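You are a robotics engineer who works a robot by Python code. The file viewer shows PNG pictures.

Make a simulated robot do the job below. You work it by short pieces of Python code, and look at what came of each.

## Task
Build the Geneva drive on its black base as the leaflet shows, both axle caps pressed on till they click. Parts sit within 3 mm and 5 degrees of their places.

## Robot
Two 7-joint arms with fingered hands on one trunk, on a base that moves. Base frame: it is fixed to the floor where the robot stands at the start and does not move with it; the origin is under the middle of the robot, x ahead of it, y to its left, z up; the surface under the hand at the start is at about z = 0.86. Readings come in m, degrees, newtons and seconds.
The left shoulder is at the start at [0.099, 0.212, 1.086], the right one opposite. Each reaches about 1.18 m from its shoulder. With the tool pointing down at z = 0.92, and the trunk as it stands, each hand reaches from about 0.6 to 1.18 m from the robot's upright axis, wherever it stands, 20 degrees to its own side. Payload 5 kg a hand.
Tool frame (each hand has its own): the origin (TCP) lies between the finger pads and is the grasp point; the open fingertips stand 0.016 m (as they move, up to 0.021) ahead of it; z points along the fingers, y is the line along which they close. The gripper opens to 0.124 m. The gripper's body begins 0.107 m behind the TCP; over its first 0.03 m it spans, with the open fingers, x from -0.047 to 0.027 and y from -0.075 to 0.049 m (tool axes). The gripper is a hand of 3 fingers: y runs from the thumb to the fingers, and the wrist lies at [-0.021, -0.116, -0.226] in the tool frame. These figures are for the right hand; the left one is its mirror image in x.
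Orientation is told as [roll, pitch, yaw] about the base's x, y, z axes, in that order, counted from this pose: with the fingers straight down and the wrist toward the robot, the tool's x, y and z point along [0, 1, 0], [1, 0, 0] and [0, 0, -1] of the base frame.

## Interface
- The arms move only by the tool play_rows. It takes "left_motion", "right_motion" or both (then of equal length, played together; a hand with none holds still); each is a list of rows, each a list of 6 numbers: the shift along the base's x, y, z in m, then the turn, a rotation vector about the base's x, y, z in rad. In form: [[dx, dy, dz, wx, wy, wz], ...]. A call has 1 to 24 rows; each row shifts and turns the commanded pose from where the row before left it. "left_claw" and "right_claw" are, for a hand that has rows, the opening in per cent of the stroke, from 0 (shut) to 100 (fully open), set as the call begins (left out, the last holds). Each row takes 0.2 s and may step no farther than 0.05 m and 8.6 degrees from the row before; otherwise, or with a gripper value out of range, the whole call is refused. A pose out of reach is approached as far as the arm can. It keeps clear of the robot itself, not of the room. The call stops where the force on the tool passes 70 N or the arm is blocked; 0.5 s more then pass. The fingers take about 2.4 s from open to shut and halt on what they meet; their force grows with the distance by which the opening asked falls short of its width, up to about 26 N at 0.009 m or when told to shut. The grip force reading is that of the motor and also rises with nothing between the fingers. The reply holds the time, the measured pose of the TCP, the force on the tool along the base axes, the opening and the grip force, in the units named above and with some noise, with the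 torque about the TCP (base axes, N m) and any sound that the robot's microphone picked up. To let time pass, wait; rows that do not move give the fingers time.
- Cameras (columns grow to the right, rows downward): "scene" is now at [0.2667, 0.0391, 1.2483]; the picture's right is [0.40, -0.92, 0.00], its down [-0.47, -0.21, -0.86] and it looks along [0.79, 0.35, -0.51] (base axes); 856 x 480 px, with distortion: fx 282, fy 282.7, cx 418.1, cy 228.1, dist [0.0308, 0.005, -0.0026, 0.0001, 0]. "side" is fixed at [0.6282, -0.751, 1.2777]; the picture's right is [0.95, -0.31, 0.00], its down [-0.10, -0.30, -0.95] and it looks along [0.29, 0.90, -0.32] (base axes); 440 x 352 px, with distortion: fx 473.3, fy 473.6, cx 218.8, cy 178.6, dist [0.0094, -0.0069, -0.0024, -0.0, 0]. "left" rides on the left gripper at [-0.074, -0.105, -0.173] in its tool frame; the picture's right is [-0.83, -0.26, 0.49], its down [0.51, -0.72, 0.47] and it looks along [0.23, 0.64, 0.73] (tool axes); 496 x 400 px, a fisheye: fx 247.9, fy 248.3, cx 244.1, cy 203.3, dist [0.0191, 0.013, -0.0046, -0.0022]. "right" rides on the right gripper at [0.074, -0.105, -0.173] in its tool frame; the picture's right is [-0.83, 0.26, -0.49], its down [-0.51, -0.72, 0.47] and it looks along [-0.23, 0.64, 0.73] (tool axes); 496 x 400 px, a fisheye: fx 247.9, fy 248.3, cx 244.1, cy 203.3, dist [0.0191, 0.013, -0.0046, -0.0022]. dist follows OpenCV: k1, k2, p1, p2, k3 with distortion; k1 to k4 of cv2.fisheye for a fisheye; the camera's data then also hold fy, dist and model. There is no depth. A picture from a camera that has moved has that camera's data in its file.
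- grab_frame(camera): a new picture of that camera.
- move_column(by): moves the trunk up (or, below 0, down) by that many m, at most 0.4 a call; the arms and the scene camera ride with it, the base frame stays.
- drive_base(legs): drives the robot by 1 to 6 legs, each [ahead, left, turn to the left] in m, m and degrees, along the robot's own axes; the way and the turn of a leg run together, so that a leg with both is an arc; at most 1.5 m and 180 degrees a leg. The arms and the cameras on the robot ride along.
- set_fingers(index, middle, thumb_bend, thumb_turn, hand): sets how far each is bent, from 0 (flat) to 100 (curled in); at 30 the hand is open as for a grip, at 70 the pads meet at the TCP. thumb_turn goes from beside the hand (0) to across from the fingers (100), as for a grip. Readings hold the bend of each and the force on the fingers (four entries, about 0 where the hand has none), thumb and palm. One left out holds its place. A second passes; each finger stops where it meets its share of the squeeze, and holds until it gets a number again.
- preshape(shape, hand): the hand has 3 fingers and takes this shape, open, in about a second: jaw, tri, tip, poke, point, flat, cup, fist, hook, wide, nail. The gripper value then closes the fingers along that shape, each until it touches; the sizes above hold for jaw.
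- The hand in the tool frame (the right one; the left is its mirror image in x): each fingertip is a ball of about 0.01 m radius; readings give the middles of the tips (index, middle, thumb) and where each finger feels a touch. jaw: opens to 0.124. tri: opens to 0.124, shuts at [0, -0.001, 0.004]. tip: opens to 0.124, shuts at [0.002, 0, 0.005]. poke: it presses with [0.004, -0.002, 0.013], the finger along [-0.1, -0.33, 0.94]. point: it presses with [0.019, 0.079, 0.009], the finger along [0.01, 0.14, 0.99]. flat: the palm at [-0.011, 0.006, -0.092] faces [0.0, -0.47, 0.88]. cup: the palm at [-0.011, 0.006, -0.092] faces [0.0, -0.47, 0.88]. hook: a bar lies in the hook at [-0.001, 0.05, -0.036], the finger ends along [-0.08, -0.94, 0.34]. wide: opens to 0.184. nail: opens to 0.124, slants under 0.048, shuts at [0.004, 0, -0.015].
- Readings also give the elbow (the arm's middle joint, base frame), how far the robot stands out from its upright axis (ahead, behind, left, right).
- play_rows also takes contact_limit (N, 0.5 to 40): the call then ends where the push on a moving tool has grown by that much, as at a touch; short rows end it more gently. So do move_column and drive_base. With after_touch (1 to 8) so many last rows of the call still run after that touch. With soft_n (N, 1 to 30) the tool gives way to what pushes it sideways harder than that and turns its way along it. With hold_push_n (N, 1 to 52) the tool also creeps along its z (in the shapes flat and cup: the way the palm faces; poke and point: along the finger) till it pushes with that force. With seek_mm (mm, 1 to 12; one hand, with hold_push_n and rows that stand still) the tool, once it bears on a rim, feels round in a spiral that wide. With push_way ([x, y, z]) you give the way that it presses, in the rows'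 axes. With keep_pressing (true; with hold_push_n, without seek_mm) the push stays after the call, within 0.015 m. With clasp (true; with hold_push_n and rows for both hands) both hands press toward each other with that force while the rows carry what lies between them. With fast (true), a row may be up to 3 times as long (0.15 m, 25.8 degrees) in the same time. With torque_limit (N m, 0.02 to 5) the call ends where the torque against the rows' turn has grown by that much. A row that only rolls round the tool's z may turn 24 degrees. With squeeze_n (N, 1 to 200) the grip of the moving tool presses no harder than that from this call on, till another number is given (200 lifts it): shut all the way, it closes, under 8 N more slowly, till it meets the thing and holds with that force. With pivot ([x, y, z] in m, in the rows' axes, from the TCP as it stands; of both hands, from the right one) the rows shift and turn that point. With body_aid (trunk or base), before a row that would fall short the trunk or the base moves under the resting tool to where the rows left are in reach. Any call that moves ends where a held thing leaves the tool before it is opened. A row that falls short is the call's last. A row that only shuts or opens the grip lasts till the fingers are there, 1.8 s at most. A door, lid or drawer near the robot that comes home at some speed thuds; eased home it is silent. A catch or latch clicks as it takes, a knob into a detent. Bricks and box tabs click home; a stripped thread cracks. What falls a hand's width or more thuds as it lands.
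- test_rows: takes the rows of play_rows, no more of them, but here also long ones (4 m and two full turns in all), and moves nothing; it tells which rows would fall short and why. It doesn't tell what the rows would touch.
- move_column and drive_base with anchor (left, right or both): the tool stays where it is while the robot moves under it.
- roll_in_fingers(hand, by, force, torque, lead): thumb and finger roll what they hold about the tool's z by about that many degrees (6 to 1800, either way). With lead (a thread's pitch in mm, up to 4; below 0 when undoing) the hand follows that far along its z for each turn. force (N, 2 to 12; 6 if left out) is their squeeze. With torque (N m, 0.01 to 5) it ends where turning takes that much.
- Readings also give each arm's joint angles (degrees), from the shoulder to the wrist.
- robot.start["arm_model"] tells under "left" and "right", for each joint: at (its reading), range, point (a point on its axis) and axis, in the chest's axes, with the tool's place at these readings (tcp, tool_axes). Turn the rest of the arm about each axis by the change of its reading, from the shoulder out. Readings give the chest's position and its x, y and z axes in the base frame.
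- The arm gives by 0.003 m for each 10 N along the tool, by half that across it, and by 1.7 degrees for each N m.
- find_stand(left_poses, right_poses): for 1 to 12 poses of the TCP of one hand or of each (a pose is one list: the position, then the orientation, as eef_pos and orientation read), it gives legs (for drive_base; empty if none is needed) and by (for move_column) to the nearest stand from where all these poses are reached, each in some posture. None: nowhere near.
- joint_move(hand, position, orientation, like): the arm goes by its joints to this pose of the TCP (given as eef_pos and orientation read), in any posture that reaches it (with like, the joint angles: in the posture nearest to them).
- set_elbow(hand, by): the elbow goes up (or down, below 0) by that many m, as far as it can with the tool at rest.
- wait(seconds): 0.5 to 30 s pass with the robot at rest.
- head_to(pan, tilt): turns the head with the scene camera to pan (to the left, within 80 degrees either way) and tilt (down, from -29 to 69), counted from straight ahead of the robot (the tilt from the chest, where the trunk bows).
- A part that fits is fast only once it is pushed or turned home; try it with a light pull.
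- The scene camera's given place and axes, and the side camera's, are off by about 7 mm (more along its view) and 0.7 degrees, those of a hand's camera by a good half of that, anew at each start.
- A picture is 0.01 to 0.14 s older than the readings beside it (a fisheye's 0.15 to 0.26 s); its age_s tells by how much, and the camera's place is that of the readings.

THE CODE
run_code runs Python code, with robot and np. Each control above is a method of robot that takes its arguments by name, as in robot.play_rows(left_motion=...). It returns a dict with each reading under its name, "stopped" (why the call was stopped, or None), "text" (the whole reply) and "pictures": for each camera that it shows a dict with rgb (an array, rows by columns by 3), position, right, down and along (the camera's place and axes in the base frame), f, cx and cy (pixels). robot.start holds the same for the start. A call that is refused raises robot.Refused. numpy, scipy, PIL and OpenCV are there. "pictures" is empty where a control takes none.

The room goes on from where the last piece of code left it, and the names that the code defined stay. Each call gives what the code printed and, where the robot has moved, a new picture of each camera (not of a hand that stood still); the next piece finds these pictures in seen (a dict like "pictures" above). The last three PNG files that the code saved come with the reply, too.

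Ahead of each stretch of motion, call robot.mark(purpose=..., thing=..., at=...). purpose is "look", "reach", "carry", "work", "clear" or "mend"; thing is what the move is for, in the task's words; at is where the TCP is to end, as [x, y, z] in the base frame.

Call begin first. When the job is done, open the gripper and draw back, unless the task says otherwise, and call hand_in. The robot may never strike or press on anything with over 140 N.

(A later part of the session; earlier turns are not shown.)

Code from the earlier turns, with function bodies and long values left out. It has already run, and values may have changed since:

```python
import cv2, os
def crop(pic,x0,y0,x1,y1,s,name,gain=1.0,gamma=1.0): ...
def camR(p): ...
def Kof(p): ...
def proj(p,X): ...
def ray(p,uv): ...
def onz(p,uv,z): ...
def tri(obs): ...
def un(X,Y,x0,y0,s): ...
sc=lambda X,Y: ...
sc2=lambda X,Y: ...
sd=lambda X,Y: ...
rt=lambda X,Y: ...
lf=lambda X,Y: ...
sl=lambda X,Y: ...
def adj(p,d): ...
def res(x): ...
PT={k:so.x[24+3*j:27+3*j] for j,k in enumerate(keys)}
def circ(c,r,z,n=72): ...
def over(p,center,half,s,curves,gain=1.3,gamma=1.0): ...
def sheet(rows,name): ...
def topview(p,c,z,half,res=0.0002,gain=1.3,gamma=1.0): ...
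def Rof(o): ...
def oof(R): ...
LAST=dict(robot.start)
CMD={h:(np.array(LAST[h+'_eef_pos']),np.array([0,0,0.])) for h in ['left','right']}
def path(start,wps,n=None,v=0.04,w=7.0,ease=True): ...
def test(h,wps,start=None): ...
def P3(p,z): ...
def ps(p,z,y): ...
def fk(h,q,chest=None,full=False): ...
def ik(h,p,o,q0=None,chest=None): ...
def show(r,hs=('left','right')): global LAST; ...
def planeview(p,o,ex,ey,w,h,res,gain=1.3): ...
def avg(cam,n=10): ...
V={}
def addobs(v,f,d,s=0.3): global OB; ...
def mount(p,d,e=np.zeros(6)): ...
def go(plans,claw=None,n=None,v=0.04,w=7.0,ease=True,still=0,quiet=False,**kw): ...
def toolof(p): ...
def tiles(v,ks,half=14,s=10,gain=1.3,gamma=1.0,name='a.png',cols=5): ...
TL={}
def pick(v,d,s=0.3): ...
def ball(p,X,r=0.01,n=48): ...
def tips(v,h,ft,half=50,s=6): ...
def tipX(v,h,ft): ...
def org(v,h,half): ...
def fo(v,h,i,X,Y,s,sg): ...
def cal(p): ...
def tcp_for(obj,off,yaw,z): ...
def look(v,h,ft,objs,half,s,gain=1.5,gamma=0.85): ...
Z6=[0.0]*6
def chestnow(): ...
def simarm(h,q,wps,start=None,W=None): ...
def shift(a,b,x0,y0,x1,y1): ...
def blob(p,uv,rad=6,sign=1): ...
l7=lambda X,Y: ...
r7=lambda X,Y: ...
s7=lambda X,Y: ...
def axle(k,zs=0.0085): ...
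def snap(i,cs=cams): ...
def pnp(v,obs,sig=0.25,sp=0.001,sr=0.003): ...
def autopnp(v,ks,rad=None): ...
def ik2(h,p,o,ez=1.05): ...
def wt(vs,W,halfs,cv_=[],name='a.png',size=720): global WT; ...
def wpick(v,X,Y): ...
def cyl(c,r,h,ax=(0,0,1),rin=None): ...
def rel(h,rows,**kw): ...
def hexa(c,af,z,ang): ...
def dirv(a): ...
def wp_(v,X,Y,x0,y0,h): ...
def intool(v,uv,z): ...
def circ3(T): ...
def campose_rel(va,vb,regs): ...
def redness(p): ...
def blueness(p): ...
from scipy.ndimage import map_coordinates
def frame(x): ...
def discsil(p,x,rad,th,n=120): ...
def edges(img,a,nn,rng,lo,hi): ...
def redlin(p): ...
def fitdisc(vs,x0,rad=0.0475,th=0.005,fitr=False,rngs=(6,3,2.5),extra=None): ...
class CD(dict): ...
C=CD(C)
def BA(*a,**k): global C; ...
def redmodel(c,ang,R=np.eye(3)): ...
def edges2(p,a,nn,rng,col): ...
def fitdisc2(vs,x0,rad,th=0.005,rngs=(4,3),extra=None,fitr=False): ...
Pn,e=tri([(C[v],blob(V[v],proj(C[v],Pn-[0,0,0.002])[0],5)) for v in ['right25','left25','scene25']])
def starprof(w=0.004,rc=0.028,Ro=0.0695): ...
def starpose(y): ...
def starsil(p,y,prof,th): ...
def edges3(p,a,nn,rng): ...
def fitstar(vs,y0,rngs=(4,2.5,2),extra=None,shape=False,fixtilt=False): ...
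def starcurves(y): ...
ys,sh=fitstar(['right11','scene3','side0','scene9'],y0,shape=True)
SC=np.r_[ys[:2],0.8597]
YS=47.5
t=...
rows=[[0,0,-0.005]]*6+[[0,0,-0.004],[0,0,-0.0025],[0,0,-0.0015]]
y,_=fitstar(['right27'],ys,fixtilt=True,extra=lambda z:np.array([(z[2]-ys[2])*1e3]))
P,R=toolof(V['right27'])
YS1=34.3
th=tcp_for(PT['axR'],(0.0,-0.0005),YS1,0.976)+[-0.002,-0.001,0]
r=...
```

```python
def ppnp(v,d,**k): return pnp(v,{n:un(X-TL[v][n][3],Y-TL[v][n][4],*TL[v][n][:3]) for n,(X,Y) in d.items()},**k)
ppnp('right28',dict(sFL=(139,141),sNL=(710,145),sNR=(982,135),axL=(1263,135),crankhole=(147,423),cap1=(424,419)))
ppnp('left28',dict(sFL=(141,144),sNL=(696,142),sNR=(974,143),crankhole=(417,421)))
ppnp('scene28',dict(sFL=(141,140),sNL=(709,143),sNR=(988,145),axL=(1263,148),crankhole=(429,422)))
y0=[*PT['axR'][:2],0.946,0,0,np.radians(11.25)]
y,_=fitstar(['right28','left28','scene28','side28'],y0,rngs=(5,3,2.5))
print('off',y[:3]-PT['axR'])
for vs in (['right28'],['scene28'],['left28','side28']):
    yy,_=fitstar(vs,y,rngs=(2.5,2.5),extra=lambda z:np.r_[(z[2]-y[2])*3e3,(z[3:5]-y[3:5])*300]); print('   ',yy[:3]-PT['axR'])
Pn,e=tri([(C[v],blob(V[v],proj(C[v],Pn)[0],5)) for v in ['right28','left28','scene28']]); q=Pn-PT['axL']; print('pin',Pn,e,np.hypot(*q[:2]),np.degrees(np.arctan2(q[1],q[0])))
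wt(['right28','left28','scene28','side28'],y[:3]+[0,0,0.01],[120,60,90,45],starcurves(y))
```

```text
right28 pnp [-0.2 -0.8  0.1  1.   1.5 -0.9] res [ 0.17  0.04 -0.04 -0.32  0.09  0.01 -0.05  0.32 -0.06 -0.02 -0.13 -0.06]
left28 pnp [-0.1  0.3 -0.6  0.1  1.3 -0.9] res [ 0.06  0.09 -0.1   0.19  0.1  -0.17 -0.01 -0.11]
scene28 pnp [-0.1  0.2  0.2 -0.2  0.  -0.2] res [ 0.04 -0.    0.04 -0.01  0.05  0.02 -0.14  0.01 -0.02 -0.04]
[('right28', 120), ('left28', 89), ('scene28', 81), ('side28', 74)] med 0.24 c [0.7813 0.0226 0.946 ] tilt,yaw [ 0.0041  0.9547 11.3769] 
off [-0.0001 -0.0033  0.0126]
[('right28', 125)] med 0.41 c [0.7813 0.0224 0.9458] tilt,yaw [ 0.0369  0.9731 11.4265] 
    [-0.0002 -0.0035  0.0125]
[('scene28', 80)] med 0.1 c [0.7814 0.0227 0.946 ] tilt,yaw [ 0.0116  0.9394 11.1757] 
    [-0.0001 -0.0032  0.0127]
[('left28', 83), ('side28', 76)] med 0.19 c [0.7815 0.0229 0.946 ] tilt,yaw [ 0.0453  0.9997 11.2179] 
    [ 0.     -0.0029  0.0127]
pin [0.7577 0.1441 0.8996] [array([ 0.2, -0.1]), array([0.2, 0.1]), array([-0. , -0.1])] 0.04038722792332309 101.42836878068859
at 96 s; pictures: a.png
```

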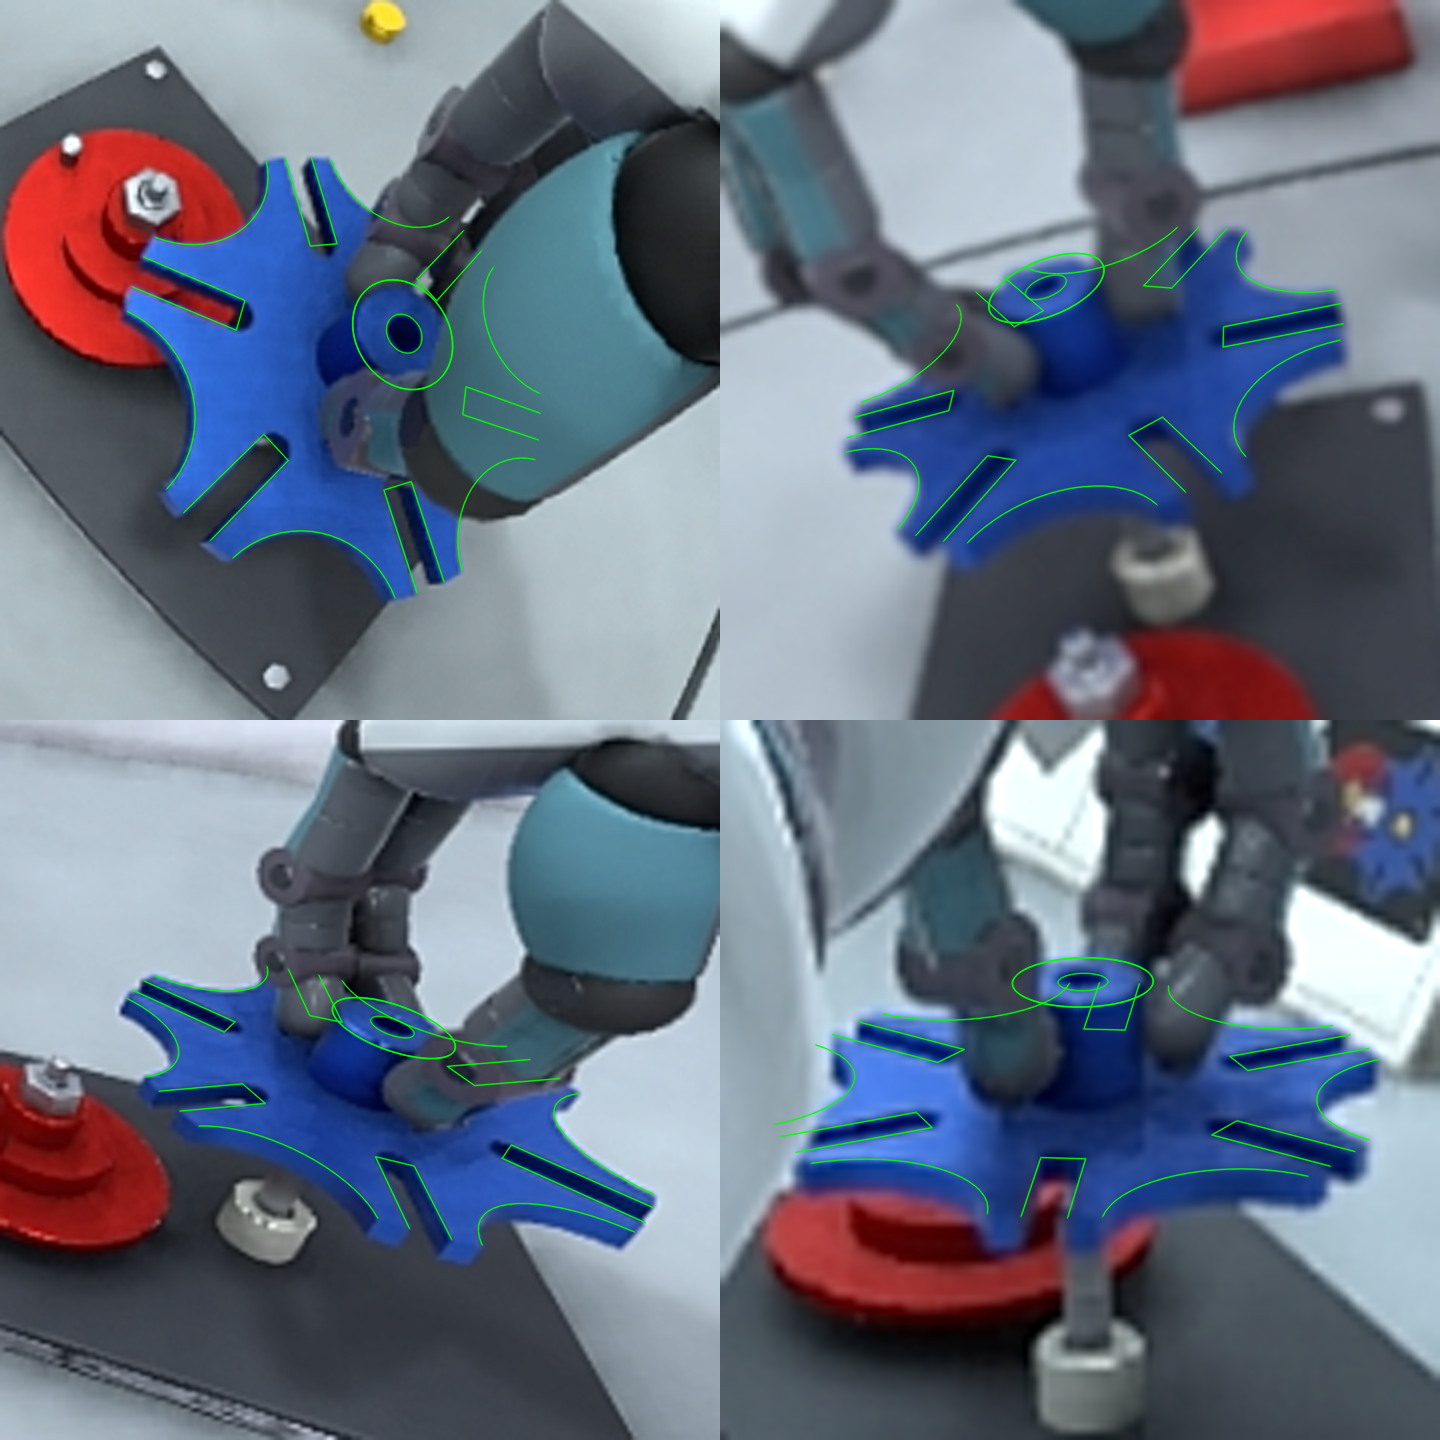

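```python
w=np.radians(-0.8)/3
d=np.array([-0.0002,0.003,0])/3
rows=[[d[0],d[1],-0.003,0,w,0]]*3+[[0,0,-0.003]]*5+[[0,0,-0.005]]*4+[[0,0,-0.0025]]*7
print(np.sum([np.array(q[:3]) for q in rows],0))
r=rel('right',rows,contact_limit=5)
A29=snap(29)
def qpnp(i,sets):
    for cam,ks in sets.items():
        v=cam+str(i); p=cal(V[v]); obs={}
        for k in ks:
            uv=proj(p,PT[k])[0]; D=np.linalg.norm(PT[k]-p['position']); rr=int(np.ceil(0.0055*p['f']/D*(1.9 if cam=='scene' else 1.1)))+2
            if k in('sFL','sFR') and cam=='scene': rr=4
            obs[k]=blob(p,uv,rr)
        pnp(v,obs)
qpnp(29,dict(right=['sFL','sNL','sNR'],left=['sNL','sNR'],scene=['sNL','sNR']))
y0=[*PT['axR'][:2],r['right_eef_pos'][2]-0.0287,0,0,np.radians(11.25)]
y,_=fitstar(['right29','left29','scene29','side29'],y0,rngs=(4,2.5,2.5)); print('off',y[:3]-PT['axR'])
wt(['right29','left29','scene29','side29'],y[:3]+[0,0.03,0.01],[120,60,90,45],starcurves(y))
```

```text
[-0.0002  0.003  -0.0615]
t 100.0 stopped stopped in row 19 (right hand): the force on the tool changed by as much as was asked; the commanded pose now lies on the row's line, as far along as the tool got
  right_eef_pos: [0.7807, 0.0276, 0.92]
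  right_orientation: [-0.5, -0.5, 34.1]
  right_ft_force: [-0.4, -0.8, -1.0]
  right_ft_torque: [-0.02, -0.06, -0.01]
  right_gripper_width: 0.017
  right_grip_force: 16.4
  right_shape: jaw
  right_bend: [65.0, 67.0, 63.0, 100.0]
  right_finger forces: [9.9, 5.8, 0.0, 0.0, 13.9, 0.1]
  right_fingertips: [[0.0078, 0.0182, 0.0052], [-0.016, 0.0148, 0.0047], [0.0003, -0.0217, 0.0042]]
  right_touch: [[0.0057, 0.0116, 0.005], [-0.0113, 0.0082, 0.0043], [-0.001, -0.0145, 0.0041]]
  right_joint angles: [124.6, 58.8, -80.8, 125.9, 67.1, -70.5, 47.2]
  right_elbow: [0.5673, -0.4771, 1.0901]
  right joints allow a turn about the tool's z of: [140.0, -210.0]
  stopped in row 19 (right hand): the force on the tool changed by as much as was asked; the commanded pose now lies on the row's line, as far along as the tool got
right29 pnp [  3.3   3.3  -1.  -10.3  16.1   0.9] res [-1.15  1.74  0.25 -1.53  0.65  0.05]
left29 pnp [ 1.5 -8.1 -5.1 20.9  6.1 12.9] res [ 0.65 -2.08 -0.59  2.72]
scene29 pnp [-0.1  0.   0.1  0.4  0.1 -0.6] res [-0.01 -0.04  0.    0.03]
[('right29', 70), ('left29', 21), ('scene29', 43), ('side29', 25)] med 0.54 c [0.7804 0.0263 0.8925] tilt,yaw [-1.5804  1.1154 11.5517] 
off [-0.001   0.0005 -0.0409]
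at 100 s; pictures: scene, right, side, a.png
```

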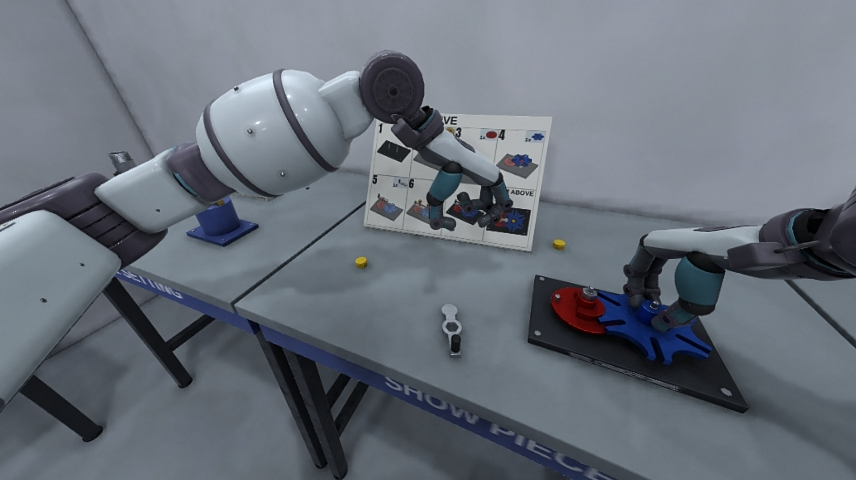

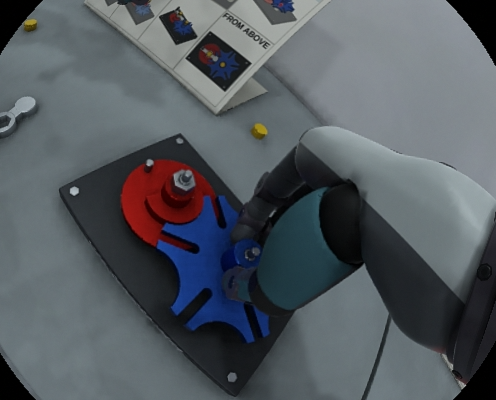

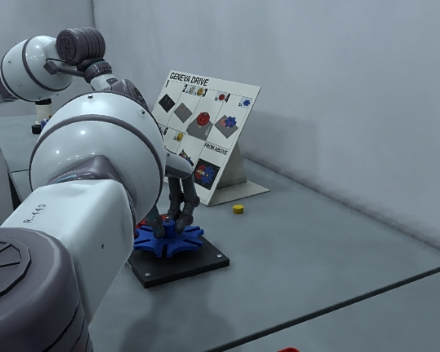

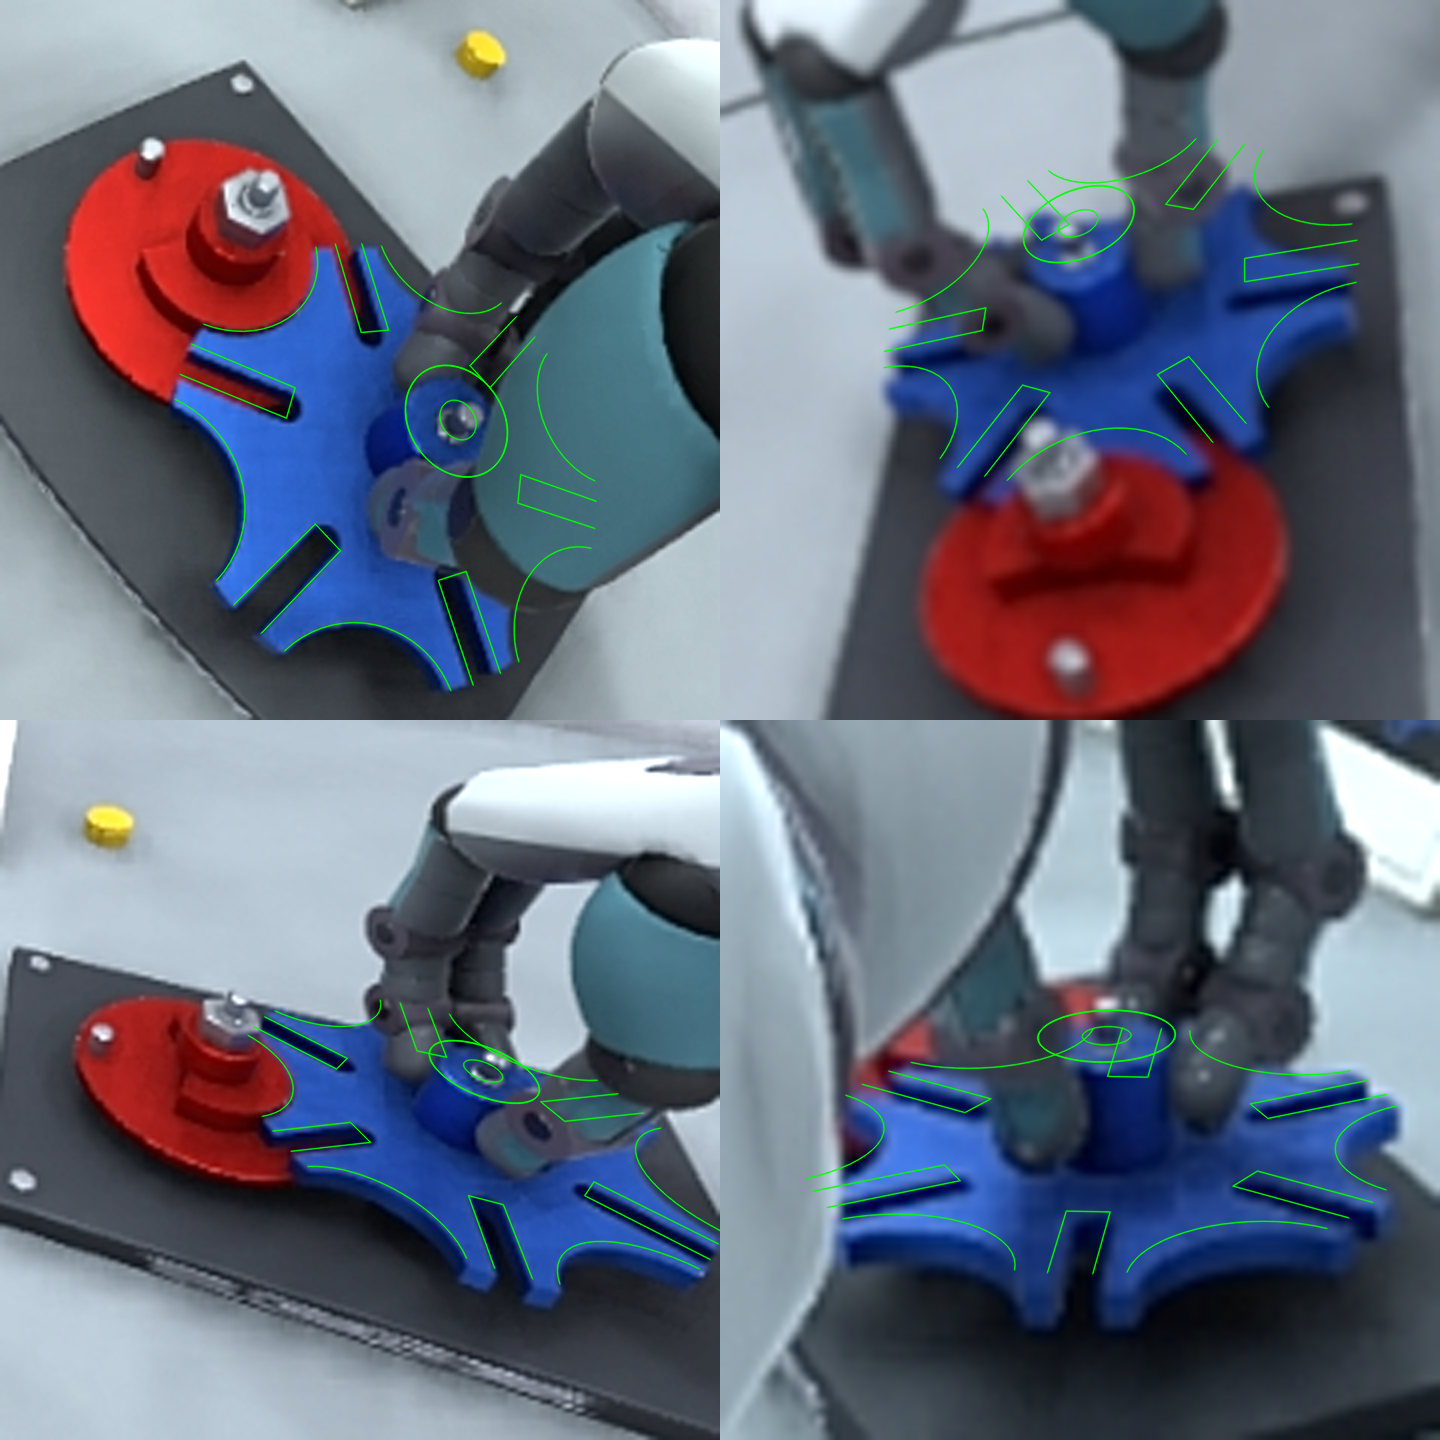

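```python
def screw(v,k):
    p=cal(V[v]); g=cv2.cvtColor(V[v]['f32'],cv2.COLOR_RGB2GRAY); X=PT[k].copy()
    n=41; gr=(np.arange(n)-20)*0.00035; DX,DY=np.meshgrid(gr,gr); rr=np.hypot(DX,DY)
    for it in range(5):
        uv=proj(p,np.c_[X[0]+DX.ravel(),X[1]+DY.ravel(),np.full(n*n,X[2])]); w=map_coordinates(g,[uv[:,1],uv[:,0]],order=1,mode='nearest').reshape(n,n)
        bg=np.percentile(w[(rr>0.006)&(rr<0.007)],30); pk=np.percentile(w[rr<0.004],85)
        m=np.clip((w-bg)/(pk-bg)-0.3,0,0.35)*(rr<0.0065); X[:2]+=np.array([(m*DX).sum(),(m*DY).sum()])/m.sum()
    return proj(p,X)[0]
def qpnp(i,sets):
    for cam,ks in sets.items():
        v=cam+str(i); pnp(v,{k:screw(v,k) for k in ks})
qpnp(29,dict(right=['sFL','sNL','sNR'],left=['sFL','sNL','sNR'],scene=['sFL','sNL','sNR']))
y,_=fitstar(['right29','left29','scene29','side29'],y0,rngs=(4,2.5,2.5)); print('off',y[:3]-PT['axR'])
wt(['right29','left29','scene29','side29'],y[:3]+[0,0.03,0.01],[120,60,90,45],starcurves(y))
```

```text
right29 pnp [ 0.3  0.7 -0.3  1.5  0.2 -0.6] res [ 0.1   0.09 -0.09 -0.04 -0.02 -0.07]
left29 pnp [ 0.1  0.1 -0.6  1.6  1.4 -1.2] res [ 0.13  0.07 -0.19 -0.05  0.12  0.02]
scene29 pnp [-0.   0.   0.1  0.1  0.4 -0.5] res [-0.04  0.07 -0.   -0.1   0.02  0.02]
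[('right29', 82), ('left29', 52), ('scene29', 42), ('side29', 33)] med 0.61 c [0.7809 0.0266 0.8926] tilt,yaw [-0.5804  1.4064 12.118 ] 
off [-0.0005  0.0007 -0.0407]
at 100 s; pictures: a.png
```

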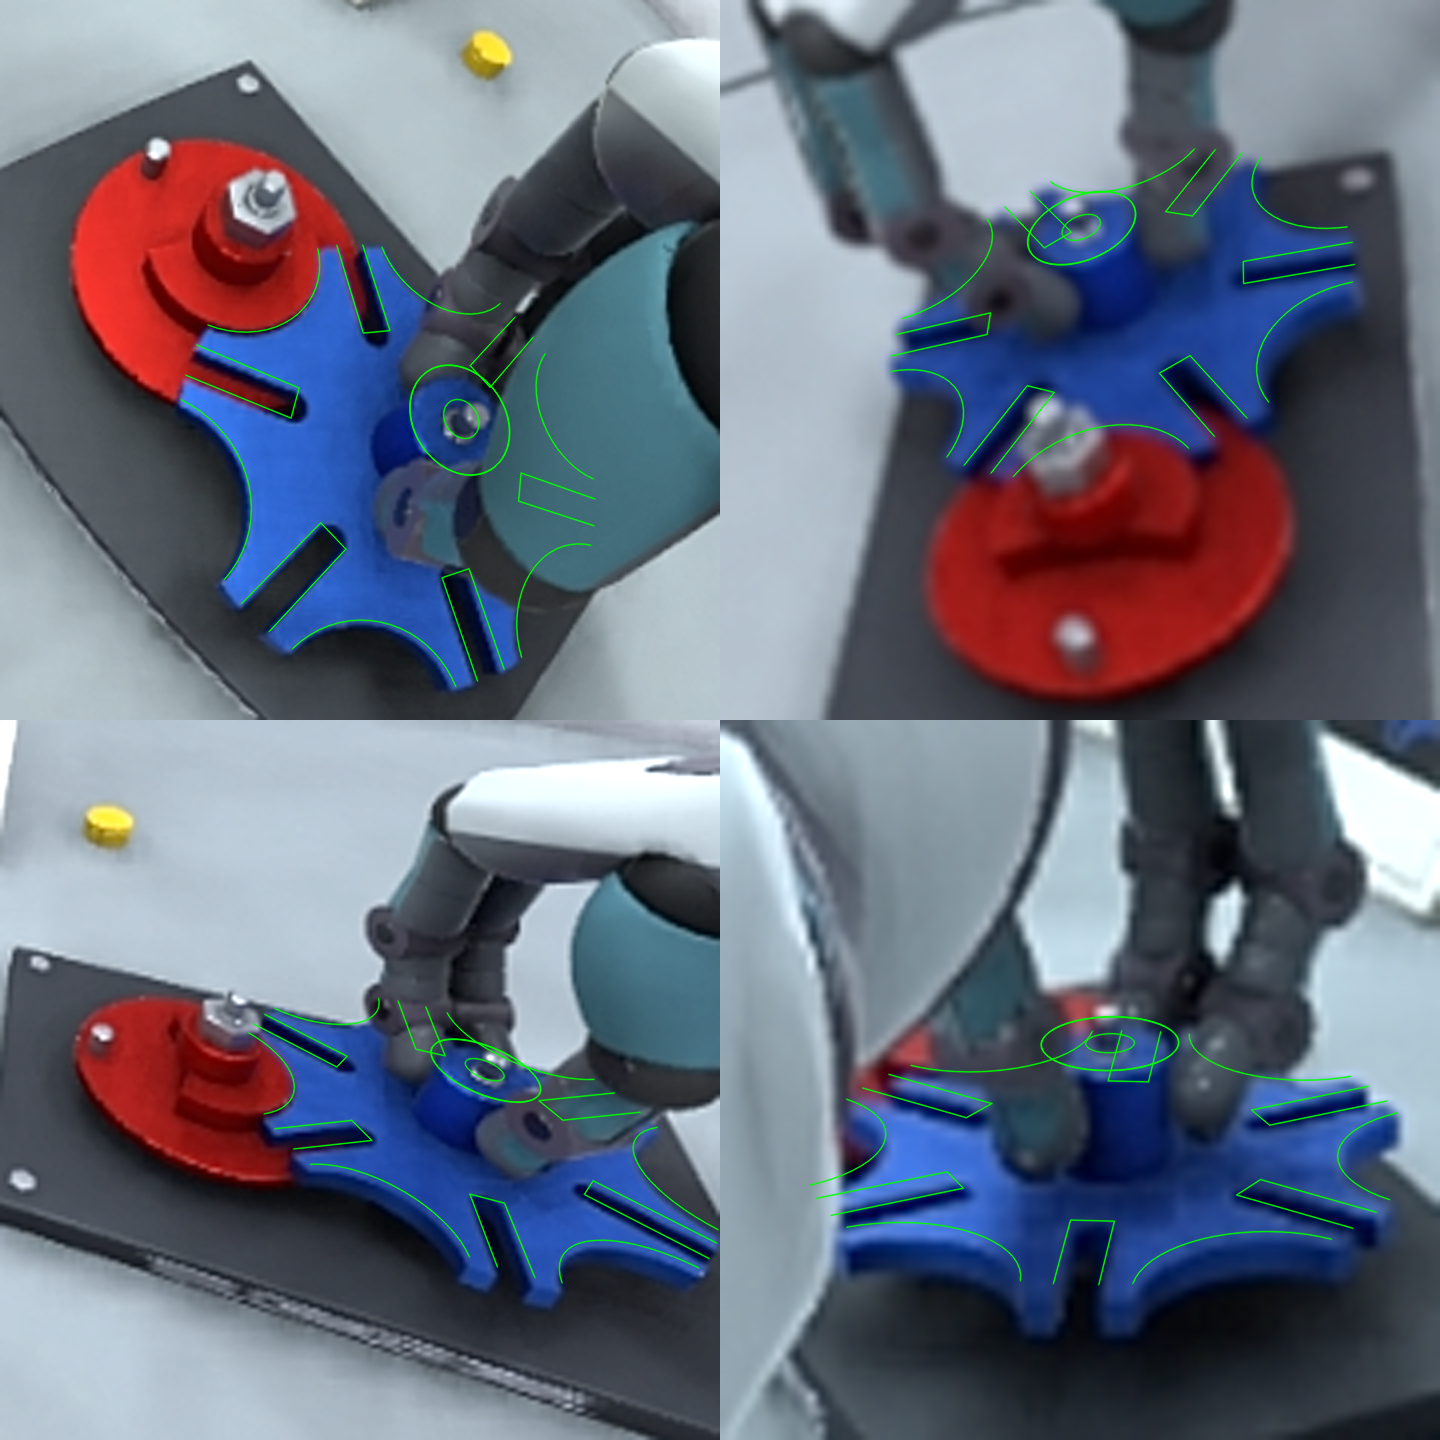

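```python
CH=PT['crankhole']; print(CH,PT['crankcw'],PT['knob'])
d1=CH-PT['knob']; d2=PT['crankcw']-PT['knob']; print(np.degrees(np.arctan2(d1[1],d1[0])),np.hypot(*d1[:2]),np.degrees(np.arctan2(d2[1],d2[0])),np.hypot(*d2[:2]))
KN=PT['knob']; KF=PT['axL']+0.0424*dirv(101.25)
for y_ in [215,180,150]: print(y_,ik2('right',P3(KN,0.89),[0,0,y_],1.09),ik2('right',P3(KN,0.96),[0,0,y_],1.12))
print(ik2('right',P3(KF,0.945),[0,0,101],1.09))
CMD['right']=(np.array([0.7807,0.0276,0.9195]),np.array([0,-0.8,34.3]))
W_=[(CMD['right'][0]+[0,0,0.06],[0,0,34.3]),(np.array([0.70,0.13,0.99]),[0,0,125]),(P3(KN,0.95),[0,0,215]),(P3(KN,0.888),[0,0,215]),(P3(KN,0.98),[0,0,200]),(P3(KF,0.985),[0,0,101]),(P3(KF,0.945),[0,0,101])]
t=test('right',W_)
for o in simarm('right',LAST['right_joint angles'],W_): print(o)
sheet([[topview(C[v],CH,CH[2],0.06,0.0002,1.3,1.0) for v in ['left28','right24']],[topview(C[v],CH,CH[2],0.018,0.00006,1.2,1.0) for v in ['left28']]+[topview(C['right29'],PT['axL'],0.9235,0.018,0.00006,1.4,1.0)]],'a.png')
```

```text
[0.6274 0.2721 0.868 ] [0.6574 0.293  0.8681] [0.593  0.2476 0.8944]
35.35940170461368 0.04220483028758708 35.12486049693675 0.0787722297903501
215 (array([ 170.,  -10., -147.,   94.,  164.,  -82.,  172.]), np.float64(160.3), array([0.5536, 0.0209, 1.3927])) (array([ 170.,  -10., -145.,   86.,  164.,  -94.,  172.]), np.float64(169.2), array([0.5532, 0.0204, 1.3934]))
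180 (array([126.,  18., -87., 101., 127., -90., -85.]), np.float64(0.0), array([ 0.701 , -0.1733,  1.0898])) (array([129.,  18., -82., 100., 132., -94., -82.]), np.float64(0.0), array([ 0.7003, -0.1691,  1.1198]))
150 (array([126.,  26., -87., 108., 123., -73., -60.]), np.float64(0.0), array([ 0.6937, -0.234 ,  1.0899])) (array([129.,  25., -82., 107., 127., -78., -58.]), np.float64(0.0), array([ 0.6935, -0.2299,  1.1198]))
(array([125.,  43., -79., 106., 109., -67., -29.]), np.float64(0.0), array([ 0.6461, -0.371 ,  1.0899]))
right right hand would fall short: row 3, 4, 5 (row 3: the arm would meet the other arm; short by 0.018 m and 10.0 degrees; another posture of the arm reaches the last pose; with body_aid the robot looks for a place from which the rows are in reach)
right fingertips at the last pose, as now bent (base frame): [[0.745, 0.163, 0.939], [0.769, 0.164, 0.939], [0.76, 0.125, 0.94]]
(array([127.,  57., -75., 124.,  74., -76.,  45.]), array([ 0.5768, -0.4693,  1.103 ]), 0.0)
(array([117.,  39., -63., 107., 116., -86., -43.]), array([ 0.658 , -0.3423,  1.0464]), 0.0)
(array([ 127.,   10.,  -81.,   97.,  128., -113., -107.]), array([ 0.6997, -0.1052,  1.1044]), 0.0)
(array([ 123.,   11.,  -84.,   98.,  123., -111., -109.]), array([ 0.6998, -0.1085,  1.0679]), 0.0)
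(array([ 127.,   12.,  -77.,   97.,  130., -109.,  -93.]), array([ 0.701 , -0.1238,  1.1031]), 0.0)
(array([131.,  43., -81., 105., 114., -68., -29.]), array([ 0.6453, -0.3697,  1.1253]), 0.0)
(array([128.,  43., -83., 106., 111., -65., -30.]), array([ 0.6445, -0.3734,  1.1073]), 0.0)
at 100 s; pictures: scene, side, a.png
```

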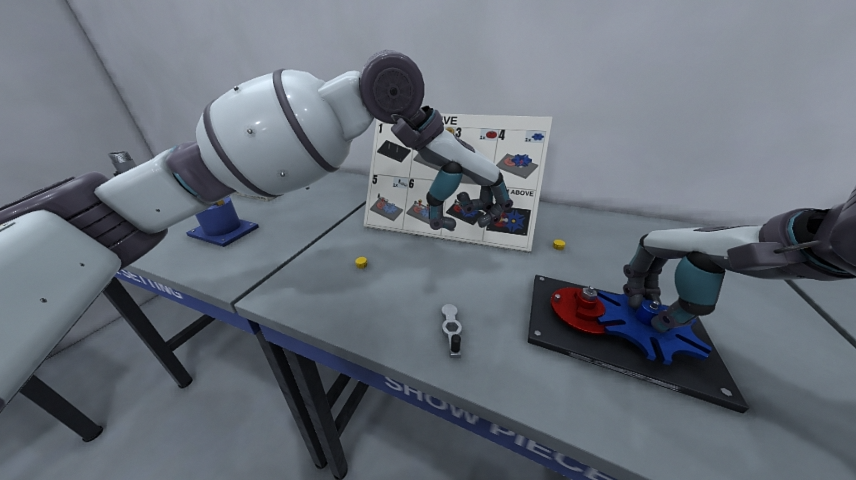

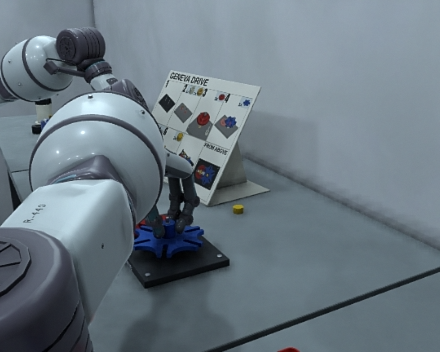

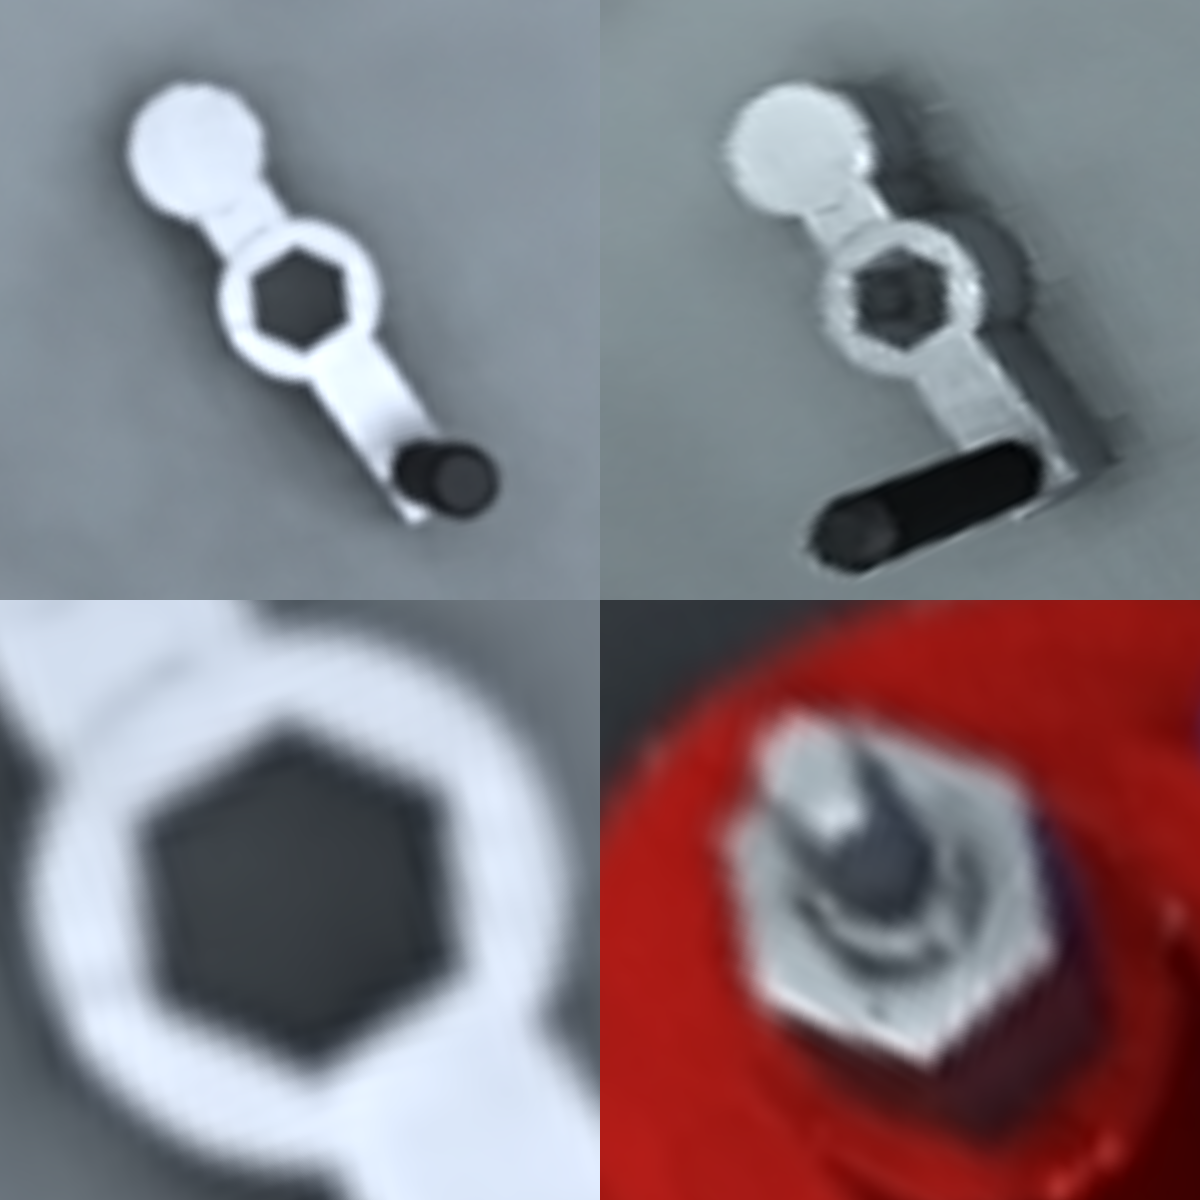

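```python
YK=215.2; YL=-18
th=tcp_for(KN,(0.002,0.0),YK,0.955)
tl=tcp_for(PT['cap2'],(-0.0035,0.0005),YL,0.93)
up=(CMD['right'][0]+[0,0,0.045],np.array([0,0,34.3]))
WR=[(np.array([0.765,0.045,0.985]),[0,0,52]),(np.array([0.68,0.15,0.985]),[0,0,135]),(th,[0,0,YK])]
WL=[(np.array([0.69,0.47,0.975]),[0,0,-25]),(tl,[0,0,YL])]
rr=path(up,WR,w=8.0); N=len(rr); print(N)
N=max(N,24)
rr=path(up,WR,N); ll=path(CMD['left'],WL,N); print(np.degrees(np.linalg.norm(np.array(rr)[:,3:],axis=1)).max())
def coarse(rows,k):
    out=[]
    for i in range(0,len(rows),k):
        g=np.array(rows[i:i+k]); out.append(np.r_[g[:,:3].sum(0),g[:,3:].sum(0)].tolist())
    return out
t=robot.test_rows(right_motion=[[0,0,0.045,0,np.radians(0.8),0]]+coarse(rr,3)+[[0,0,-0.068,0,0,0]],left_motion=[Z6]+coarse(ll,3)+[Z6]); print(t['text'])
```

```text
29
7.405639127200708
every row is in reach
left fingertips at the last pose, as now bent (base frame): [[0.701, 0.511, 0.946], [0.675, 0.537, 0.988], [0.645, 0.53, 0.948]]
right fingertips at the last pose, as now bent (base frame): [[0.58, 0.233, 0.881], [0.57, 0.255, 0.881], [0.609, 0.263, 0.882]]
at 100 s; pictures: scene, side
```

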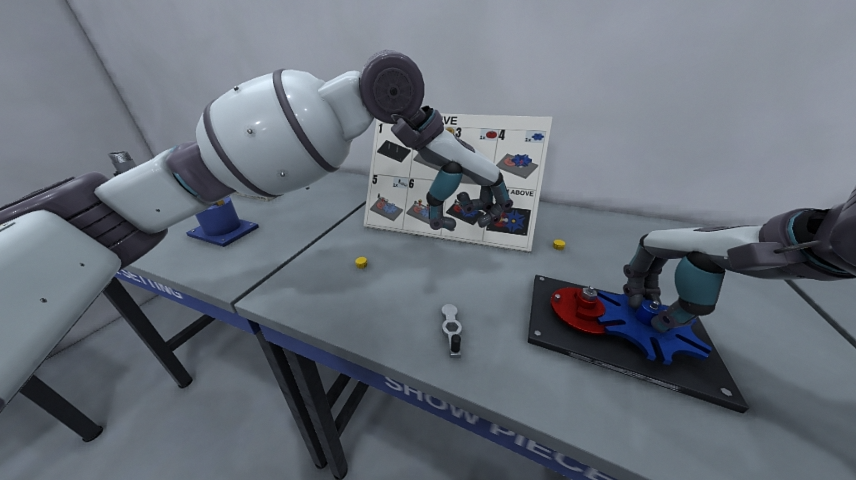

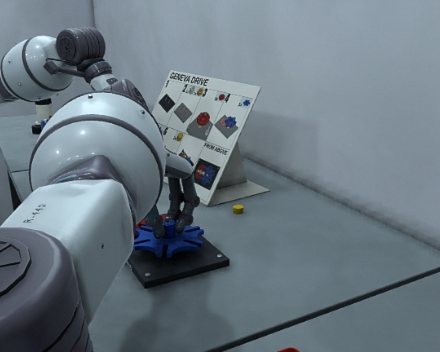

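```python
robot.mark(purpose='clear',thing='blue star wheel',at=[0.7807,0.0276,0.9645])
w=np.radians(0.8)/2
r=rel('right',[Z6,Z6,[0,0,0.004],[0,0,0.010],[0,0,0.015,0,w,0],[0,0,0.016,0,w,0]],right_claw=35)
CMD['right']=(CMD['right'][0],np.array([0,0,34.3]))
th=tcp_for(KN,(0.002,0.0),YK,0.928)
robot.mark(purpose='reach',thing='crank',at=(th-[0,0,0.04]).tolist())
r=go({'right':[(np.array([0.765,0.045,0.985]),[0,0,50]),(np.array([0.612,0.228,0.975]),[0,0,182])],'left':WL},n=24,quiet=True)
print(r['right_elbow'],r['left_elbow'],r['right_joint angles'])
if not r['stopped']:
    r=robot.preshape(shape='tip',hand='right'); show(r,())
    r=go({'right':[(th+[0.002,-0.002,0.018],[0,0,YK-4]),(th,[0,0,YK])]},n=10,claw={'right':22},still=3)
    A30=snap(30)
    print(toolof(A30['right'])[0],CMD['right'])
    tiles('right30',['knob','crankhole','crankcw','sFL','sNL','sNR','axL','axR','cap2'],name='a.png',gain=1.4,half=20,s=7)
```

```text
t 102.8 stopped None
  right_eef_pos: [0.7781, 0.0274, 0.963]
  right_orientation: [0.0, 0.0, 34.1]
  right_ft_force: [-0.1, -0.3, -0.5]
  right_ft_torque: [-0.01, 0.01, 0.03]
  right_gripper_width: 0.0415
  right_grip_force: 0.1
  right_shape: jaw
  right_bend: [56.0, 56.0, 57.0, 100.0]
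  right_finger forces: [0.0, 0.0, 0.0, 0.0, 0.0, 0.0]
  right_fingertips: [[0.0085, 0.0303, 0.0051], [-0.0157, 0.0311, 0.0052], [0.0, -0.0323, 0.0034]]
  right_joint angles: [127.1, 58.2, -77.8, 124.8, 72.3, -73.7, 45.7]
  right_elbow: [0.5739, -0.4722, 1.1056]
  right joints allow a turn about the tool's z of: [140.0, -210.0]
t 108.1 stopped None
  left joints allow a turn about the tool's z of: [180.0, -150.0]
  right joints allow a turn about the tool's z of: [250.0, -90.0]
[0.7015, -0.1656, 1.0649] [0.1711, 0.7489, 1.0677] [121.6, 17.4, -71.1, 99.1, 126.6, -104.6, -79.0]
t 109.0 stopped None
t 111.8 stopped None
  right_eef_pos: [0.5908, 0.25, 0.9249]
  right_orientation: [-0.2, 0.0, -145.3]
  right_ft_force: [-0.2, 0.2, -0.3]
  right_mean force: [0.04, 0.13, -0.47]
  right_ft_torque: [0.0, 0.04, 0.0]
  right_gripper_width: 0.0261
  right_grip_force: 0.0
  right_shape: tip
  right_bend: [60.0, 93.0, 62.0, 100.0]
  right_finger forces: [0.1, 0.0, 0.1, 0.0, 0.0, 0.0]
  right_fingertips: [[0.0025, 0.0226, 0.005], [-0.0136, -0.0045, -0.057], [-0.0002, -0.0234, 0.0039]]
  right_joint angles: [132.3, 10.8, -89.5, 97.5, 130.4, -106.5, -111.6]
  right_elbow: [0.6979, -0.1087, 1.1416]
  right joints allow a turn about the tool's z of: [280.0, -70.0]
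[0.5917 0.2493 0.927 ] (array([0.5918, 0.2493, 0.928 ]), array([  0. ,   0. , 215.2]))
at 112 s; pictures: scene, right, left, side, a.png
```

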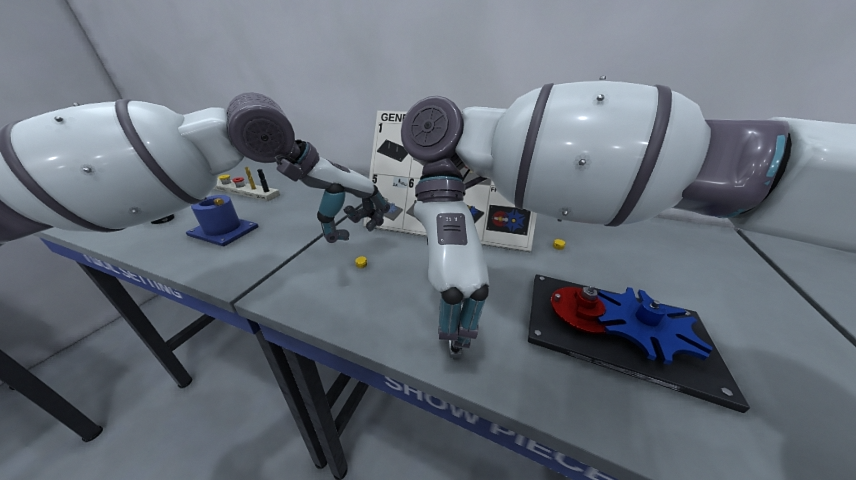

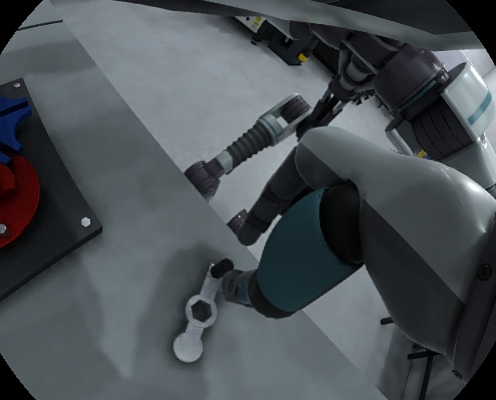

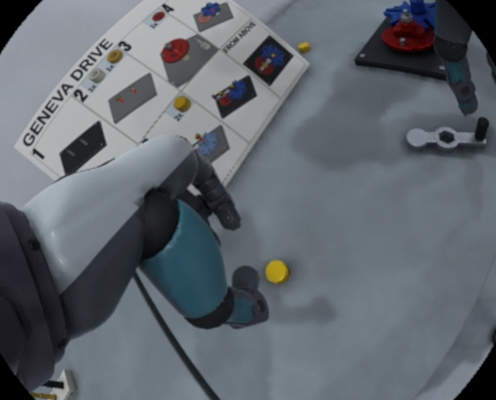

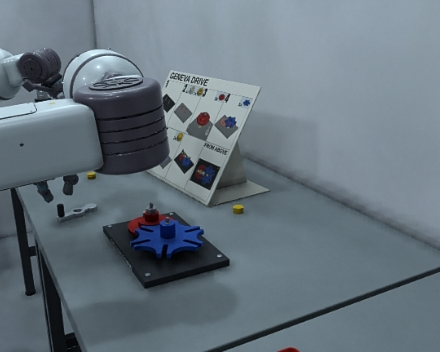

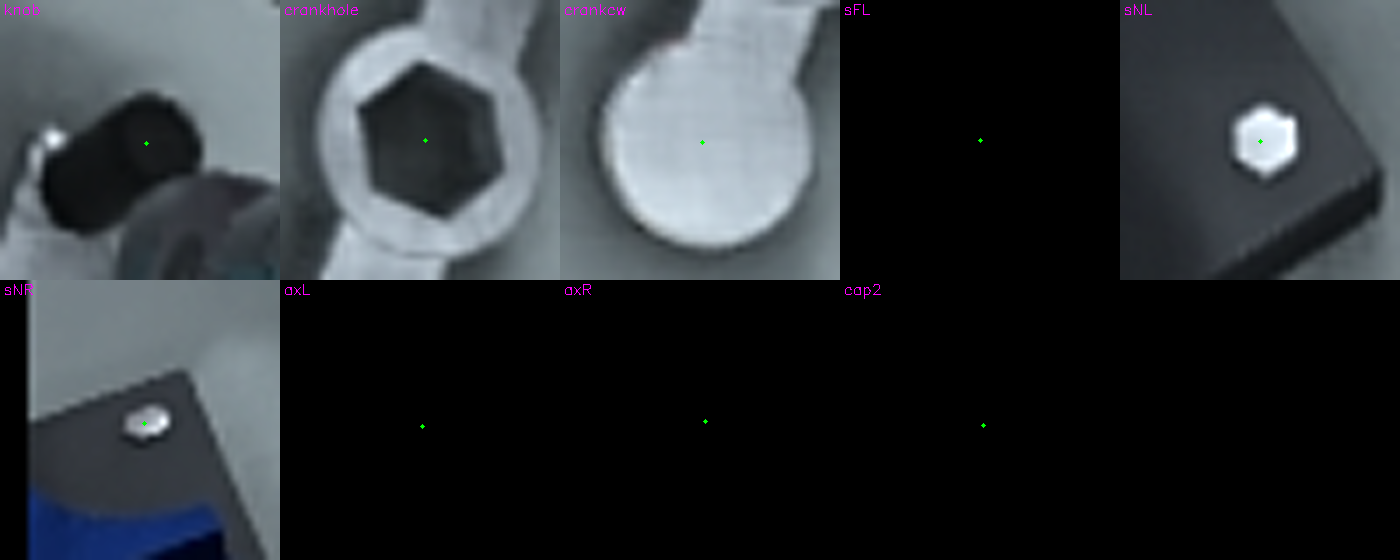

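```python
pick('right30',dict(knob=(153,137),crankhole=(431,140),crankcw=(709,143),sNL=(1266,140),sNR=(147,422)),0.25)
addobs('left28',None,{k:proj(C['left28'],PT[k])[0] for k in []})
qpnp(30,dict(scene=['sFL','sNL','sNR']))
BA(['knob','crankhole','crankcw','axL','axR','cap1','cap2'],foc=0.002)
def ptool(v,X):
    P,R=toolof(V[v]); q=cal(V[v]); d=camR(C[v])@(X-C[v]['position']); return R.T@(q['position']+camR(q).T@d-P)
kt=ptool('right30',PT['knob']); ht=ptool('right30',PT['crankhole']); ct=ptool('right30',PT['crankcw']); print(kt,ht,ct, np.degrees(np.arctan2(*(kt-ct)[:2])))
FT=r['right_fingertips']
P,R=toolof(V['right30']); Xf=P+np.array(FT)@R.T
cv_=[ball(C['scene30'],x,0.0085) for x in Xf[[0,2]]]+cyl(PT['knob'],0.0065,0.026)
sheet([[over(C['scene30'],PT['knob']+[0,0,0.02],36,10,cv_,1.7,0.8),over(C['side30'],PT['knob']+[0,0,0.02],24,15,[ball(C['side30'],x,0.0085) for x in Xf[[0,2]]]+cyl(PT['knob'],0.0065,0.026),1.7,0.8)],
 [over(C['right30'],P,45,8,[ball(cal(V['right30']),x,0.0085) for x in Xf[[0,2]]],1.7,0.8),over(C['left30'],PT['knob']+[0,0,0.02],30,12,[ball(C['left30'],x,0.0085) for x in Xf[[0,2]]]+cyl(PT['knob'],0.0065,0.026),1.7,0.8)]],'a.png')
```

```text
scene30 pnp [-0.1  0.1  0.2 -0.1  0.  -0.3] res [ 0.    0.05 -0.05 -0.06  0.03  0.  ]
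cost 121.0 dof 366 focal [-0.0013  0.      0.     -0.0007] [0.0013 0.0019 0.0015 0.0014]
scene [-0.0031  0.0018  0.0067  0.0073  0.0003 -0.0154]
side [ 0.0031 -0.0008 -0.0006  0.0073  0.0033  0.0056]
left [-0.0024 -0.0033 -0.0013  0.0103  0.0004  0.0028]
right [0.0027 0.0012 0.0126 0.0019 0.0024 0.0003]
axL [0.7655 0.1045 0.9333] [0.4 0.3 0.6]
axR [0.7813 0.0259 0.9335] [0.4 0.3 0.6]
cap1 [0.9736 0.1781 0.8729] [0.6 0.4 0.7]
cap2 [0.6709 0.518  0.8732] [0.8 0.8 1. ]
crankcw [0.6573 0.2931 0.8682] [0.4 0.4 0.7]
crankhole [0.6273 0.2721 0.8682] [0.4 0.4 0.7]
knob [0.5927 0.2474 0.8949] [0.4 0.4 0.7]
view err {'left2': [0.2, -0.0, 2.1, -3.8, -4.3, 2.9]}
[0.0018 0.0005 0.0317] [ 0.0011 -0.042   0.0585] [ 0.0009 -0.0786  0.0585] 0.6214190491540702
at 112 s; pictures: a.png
```

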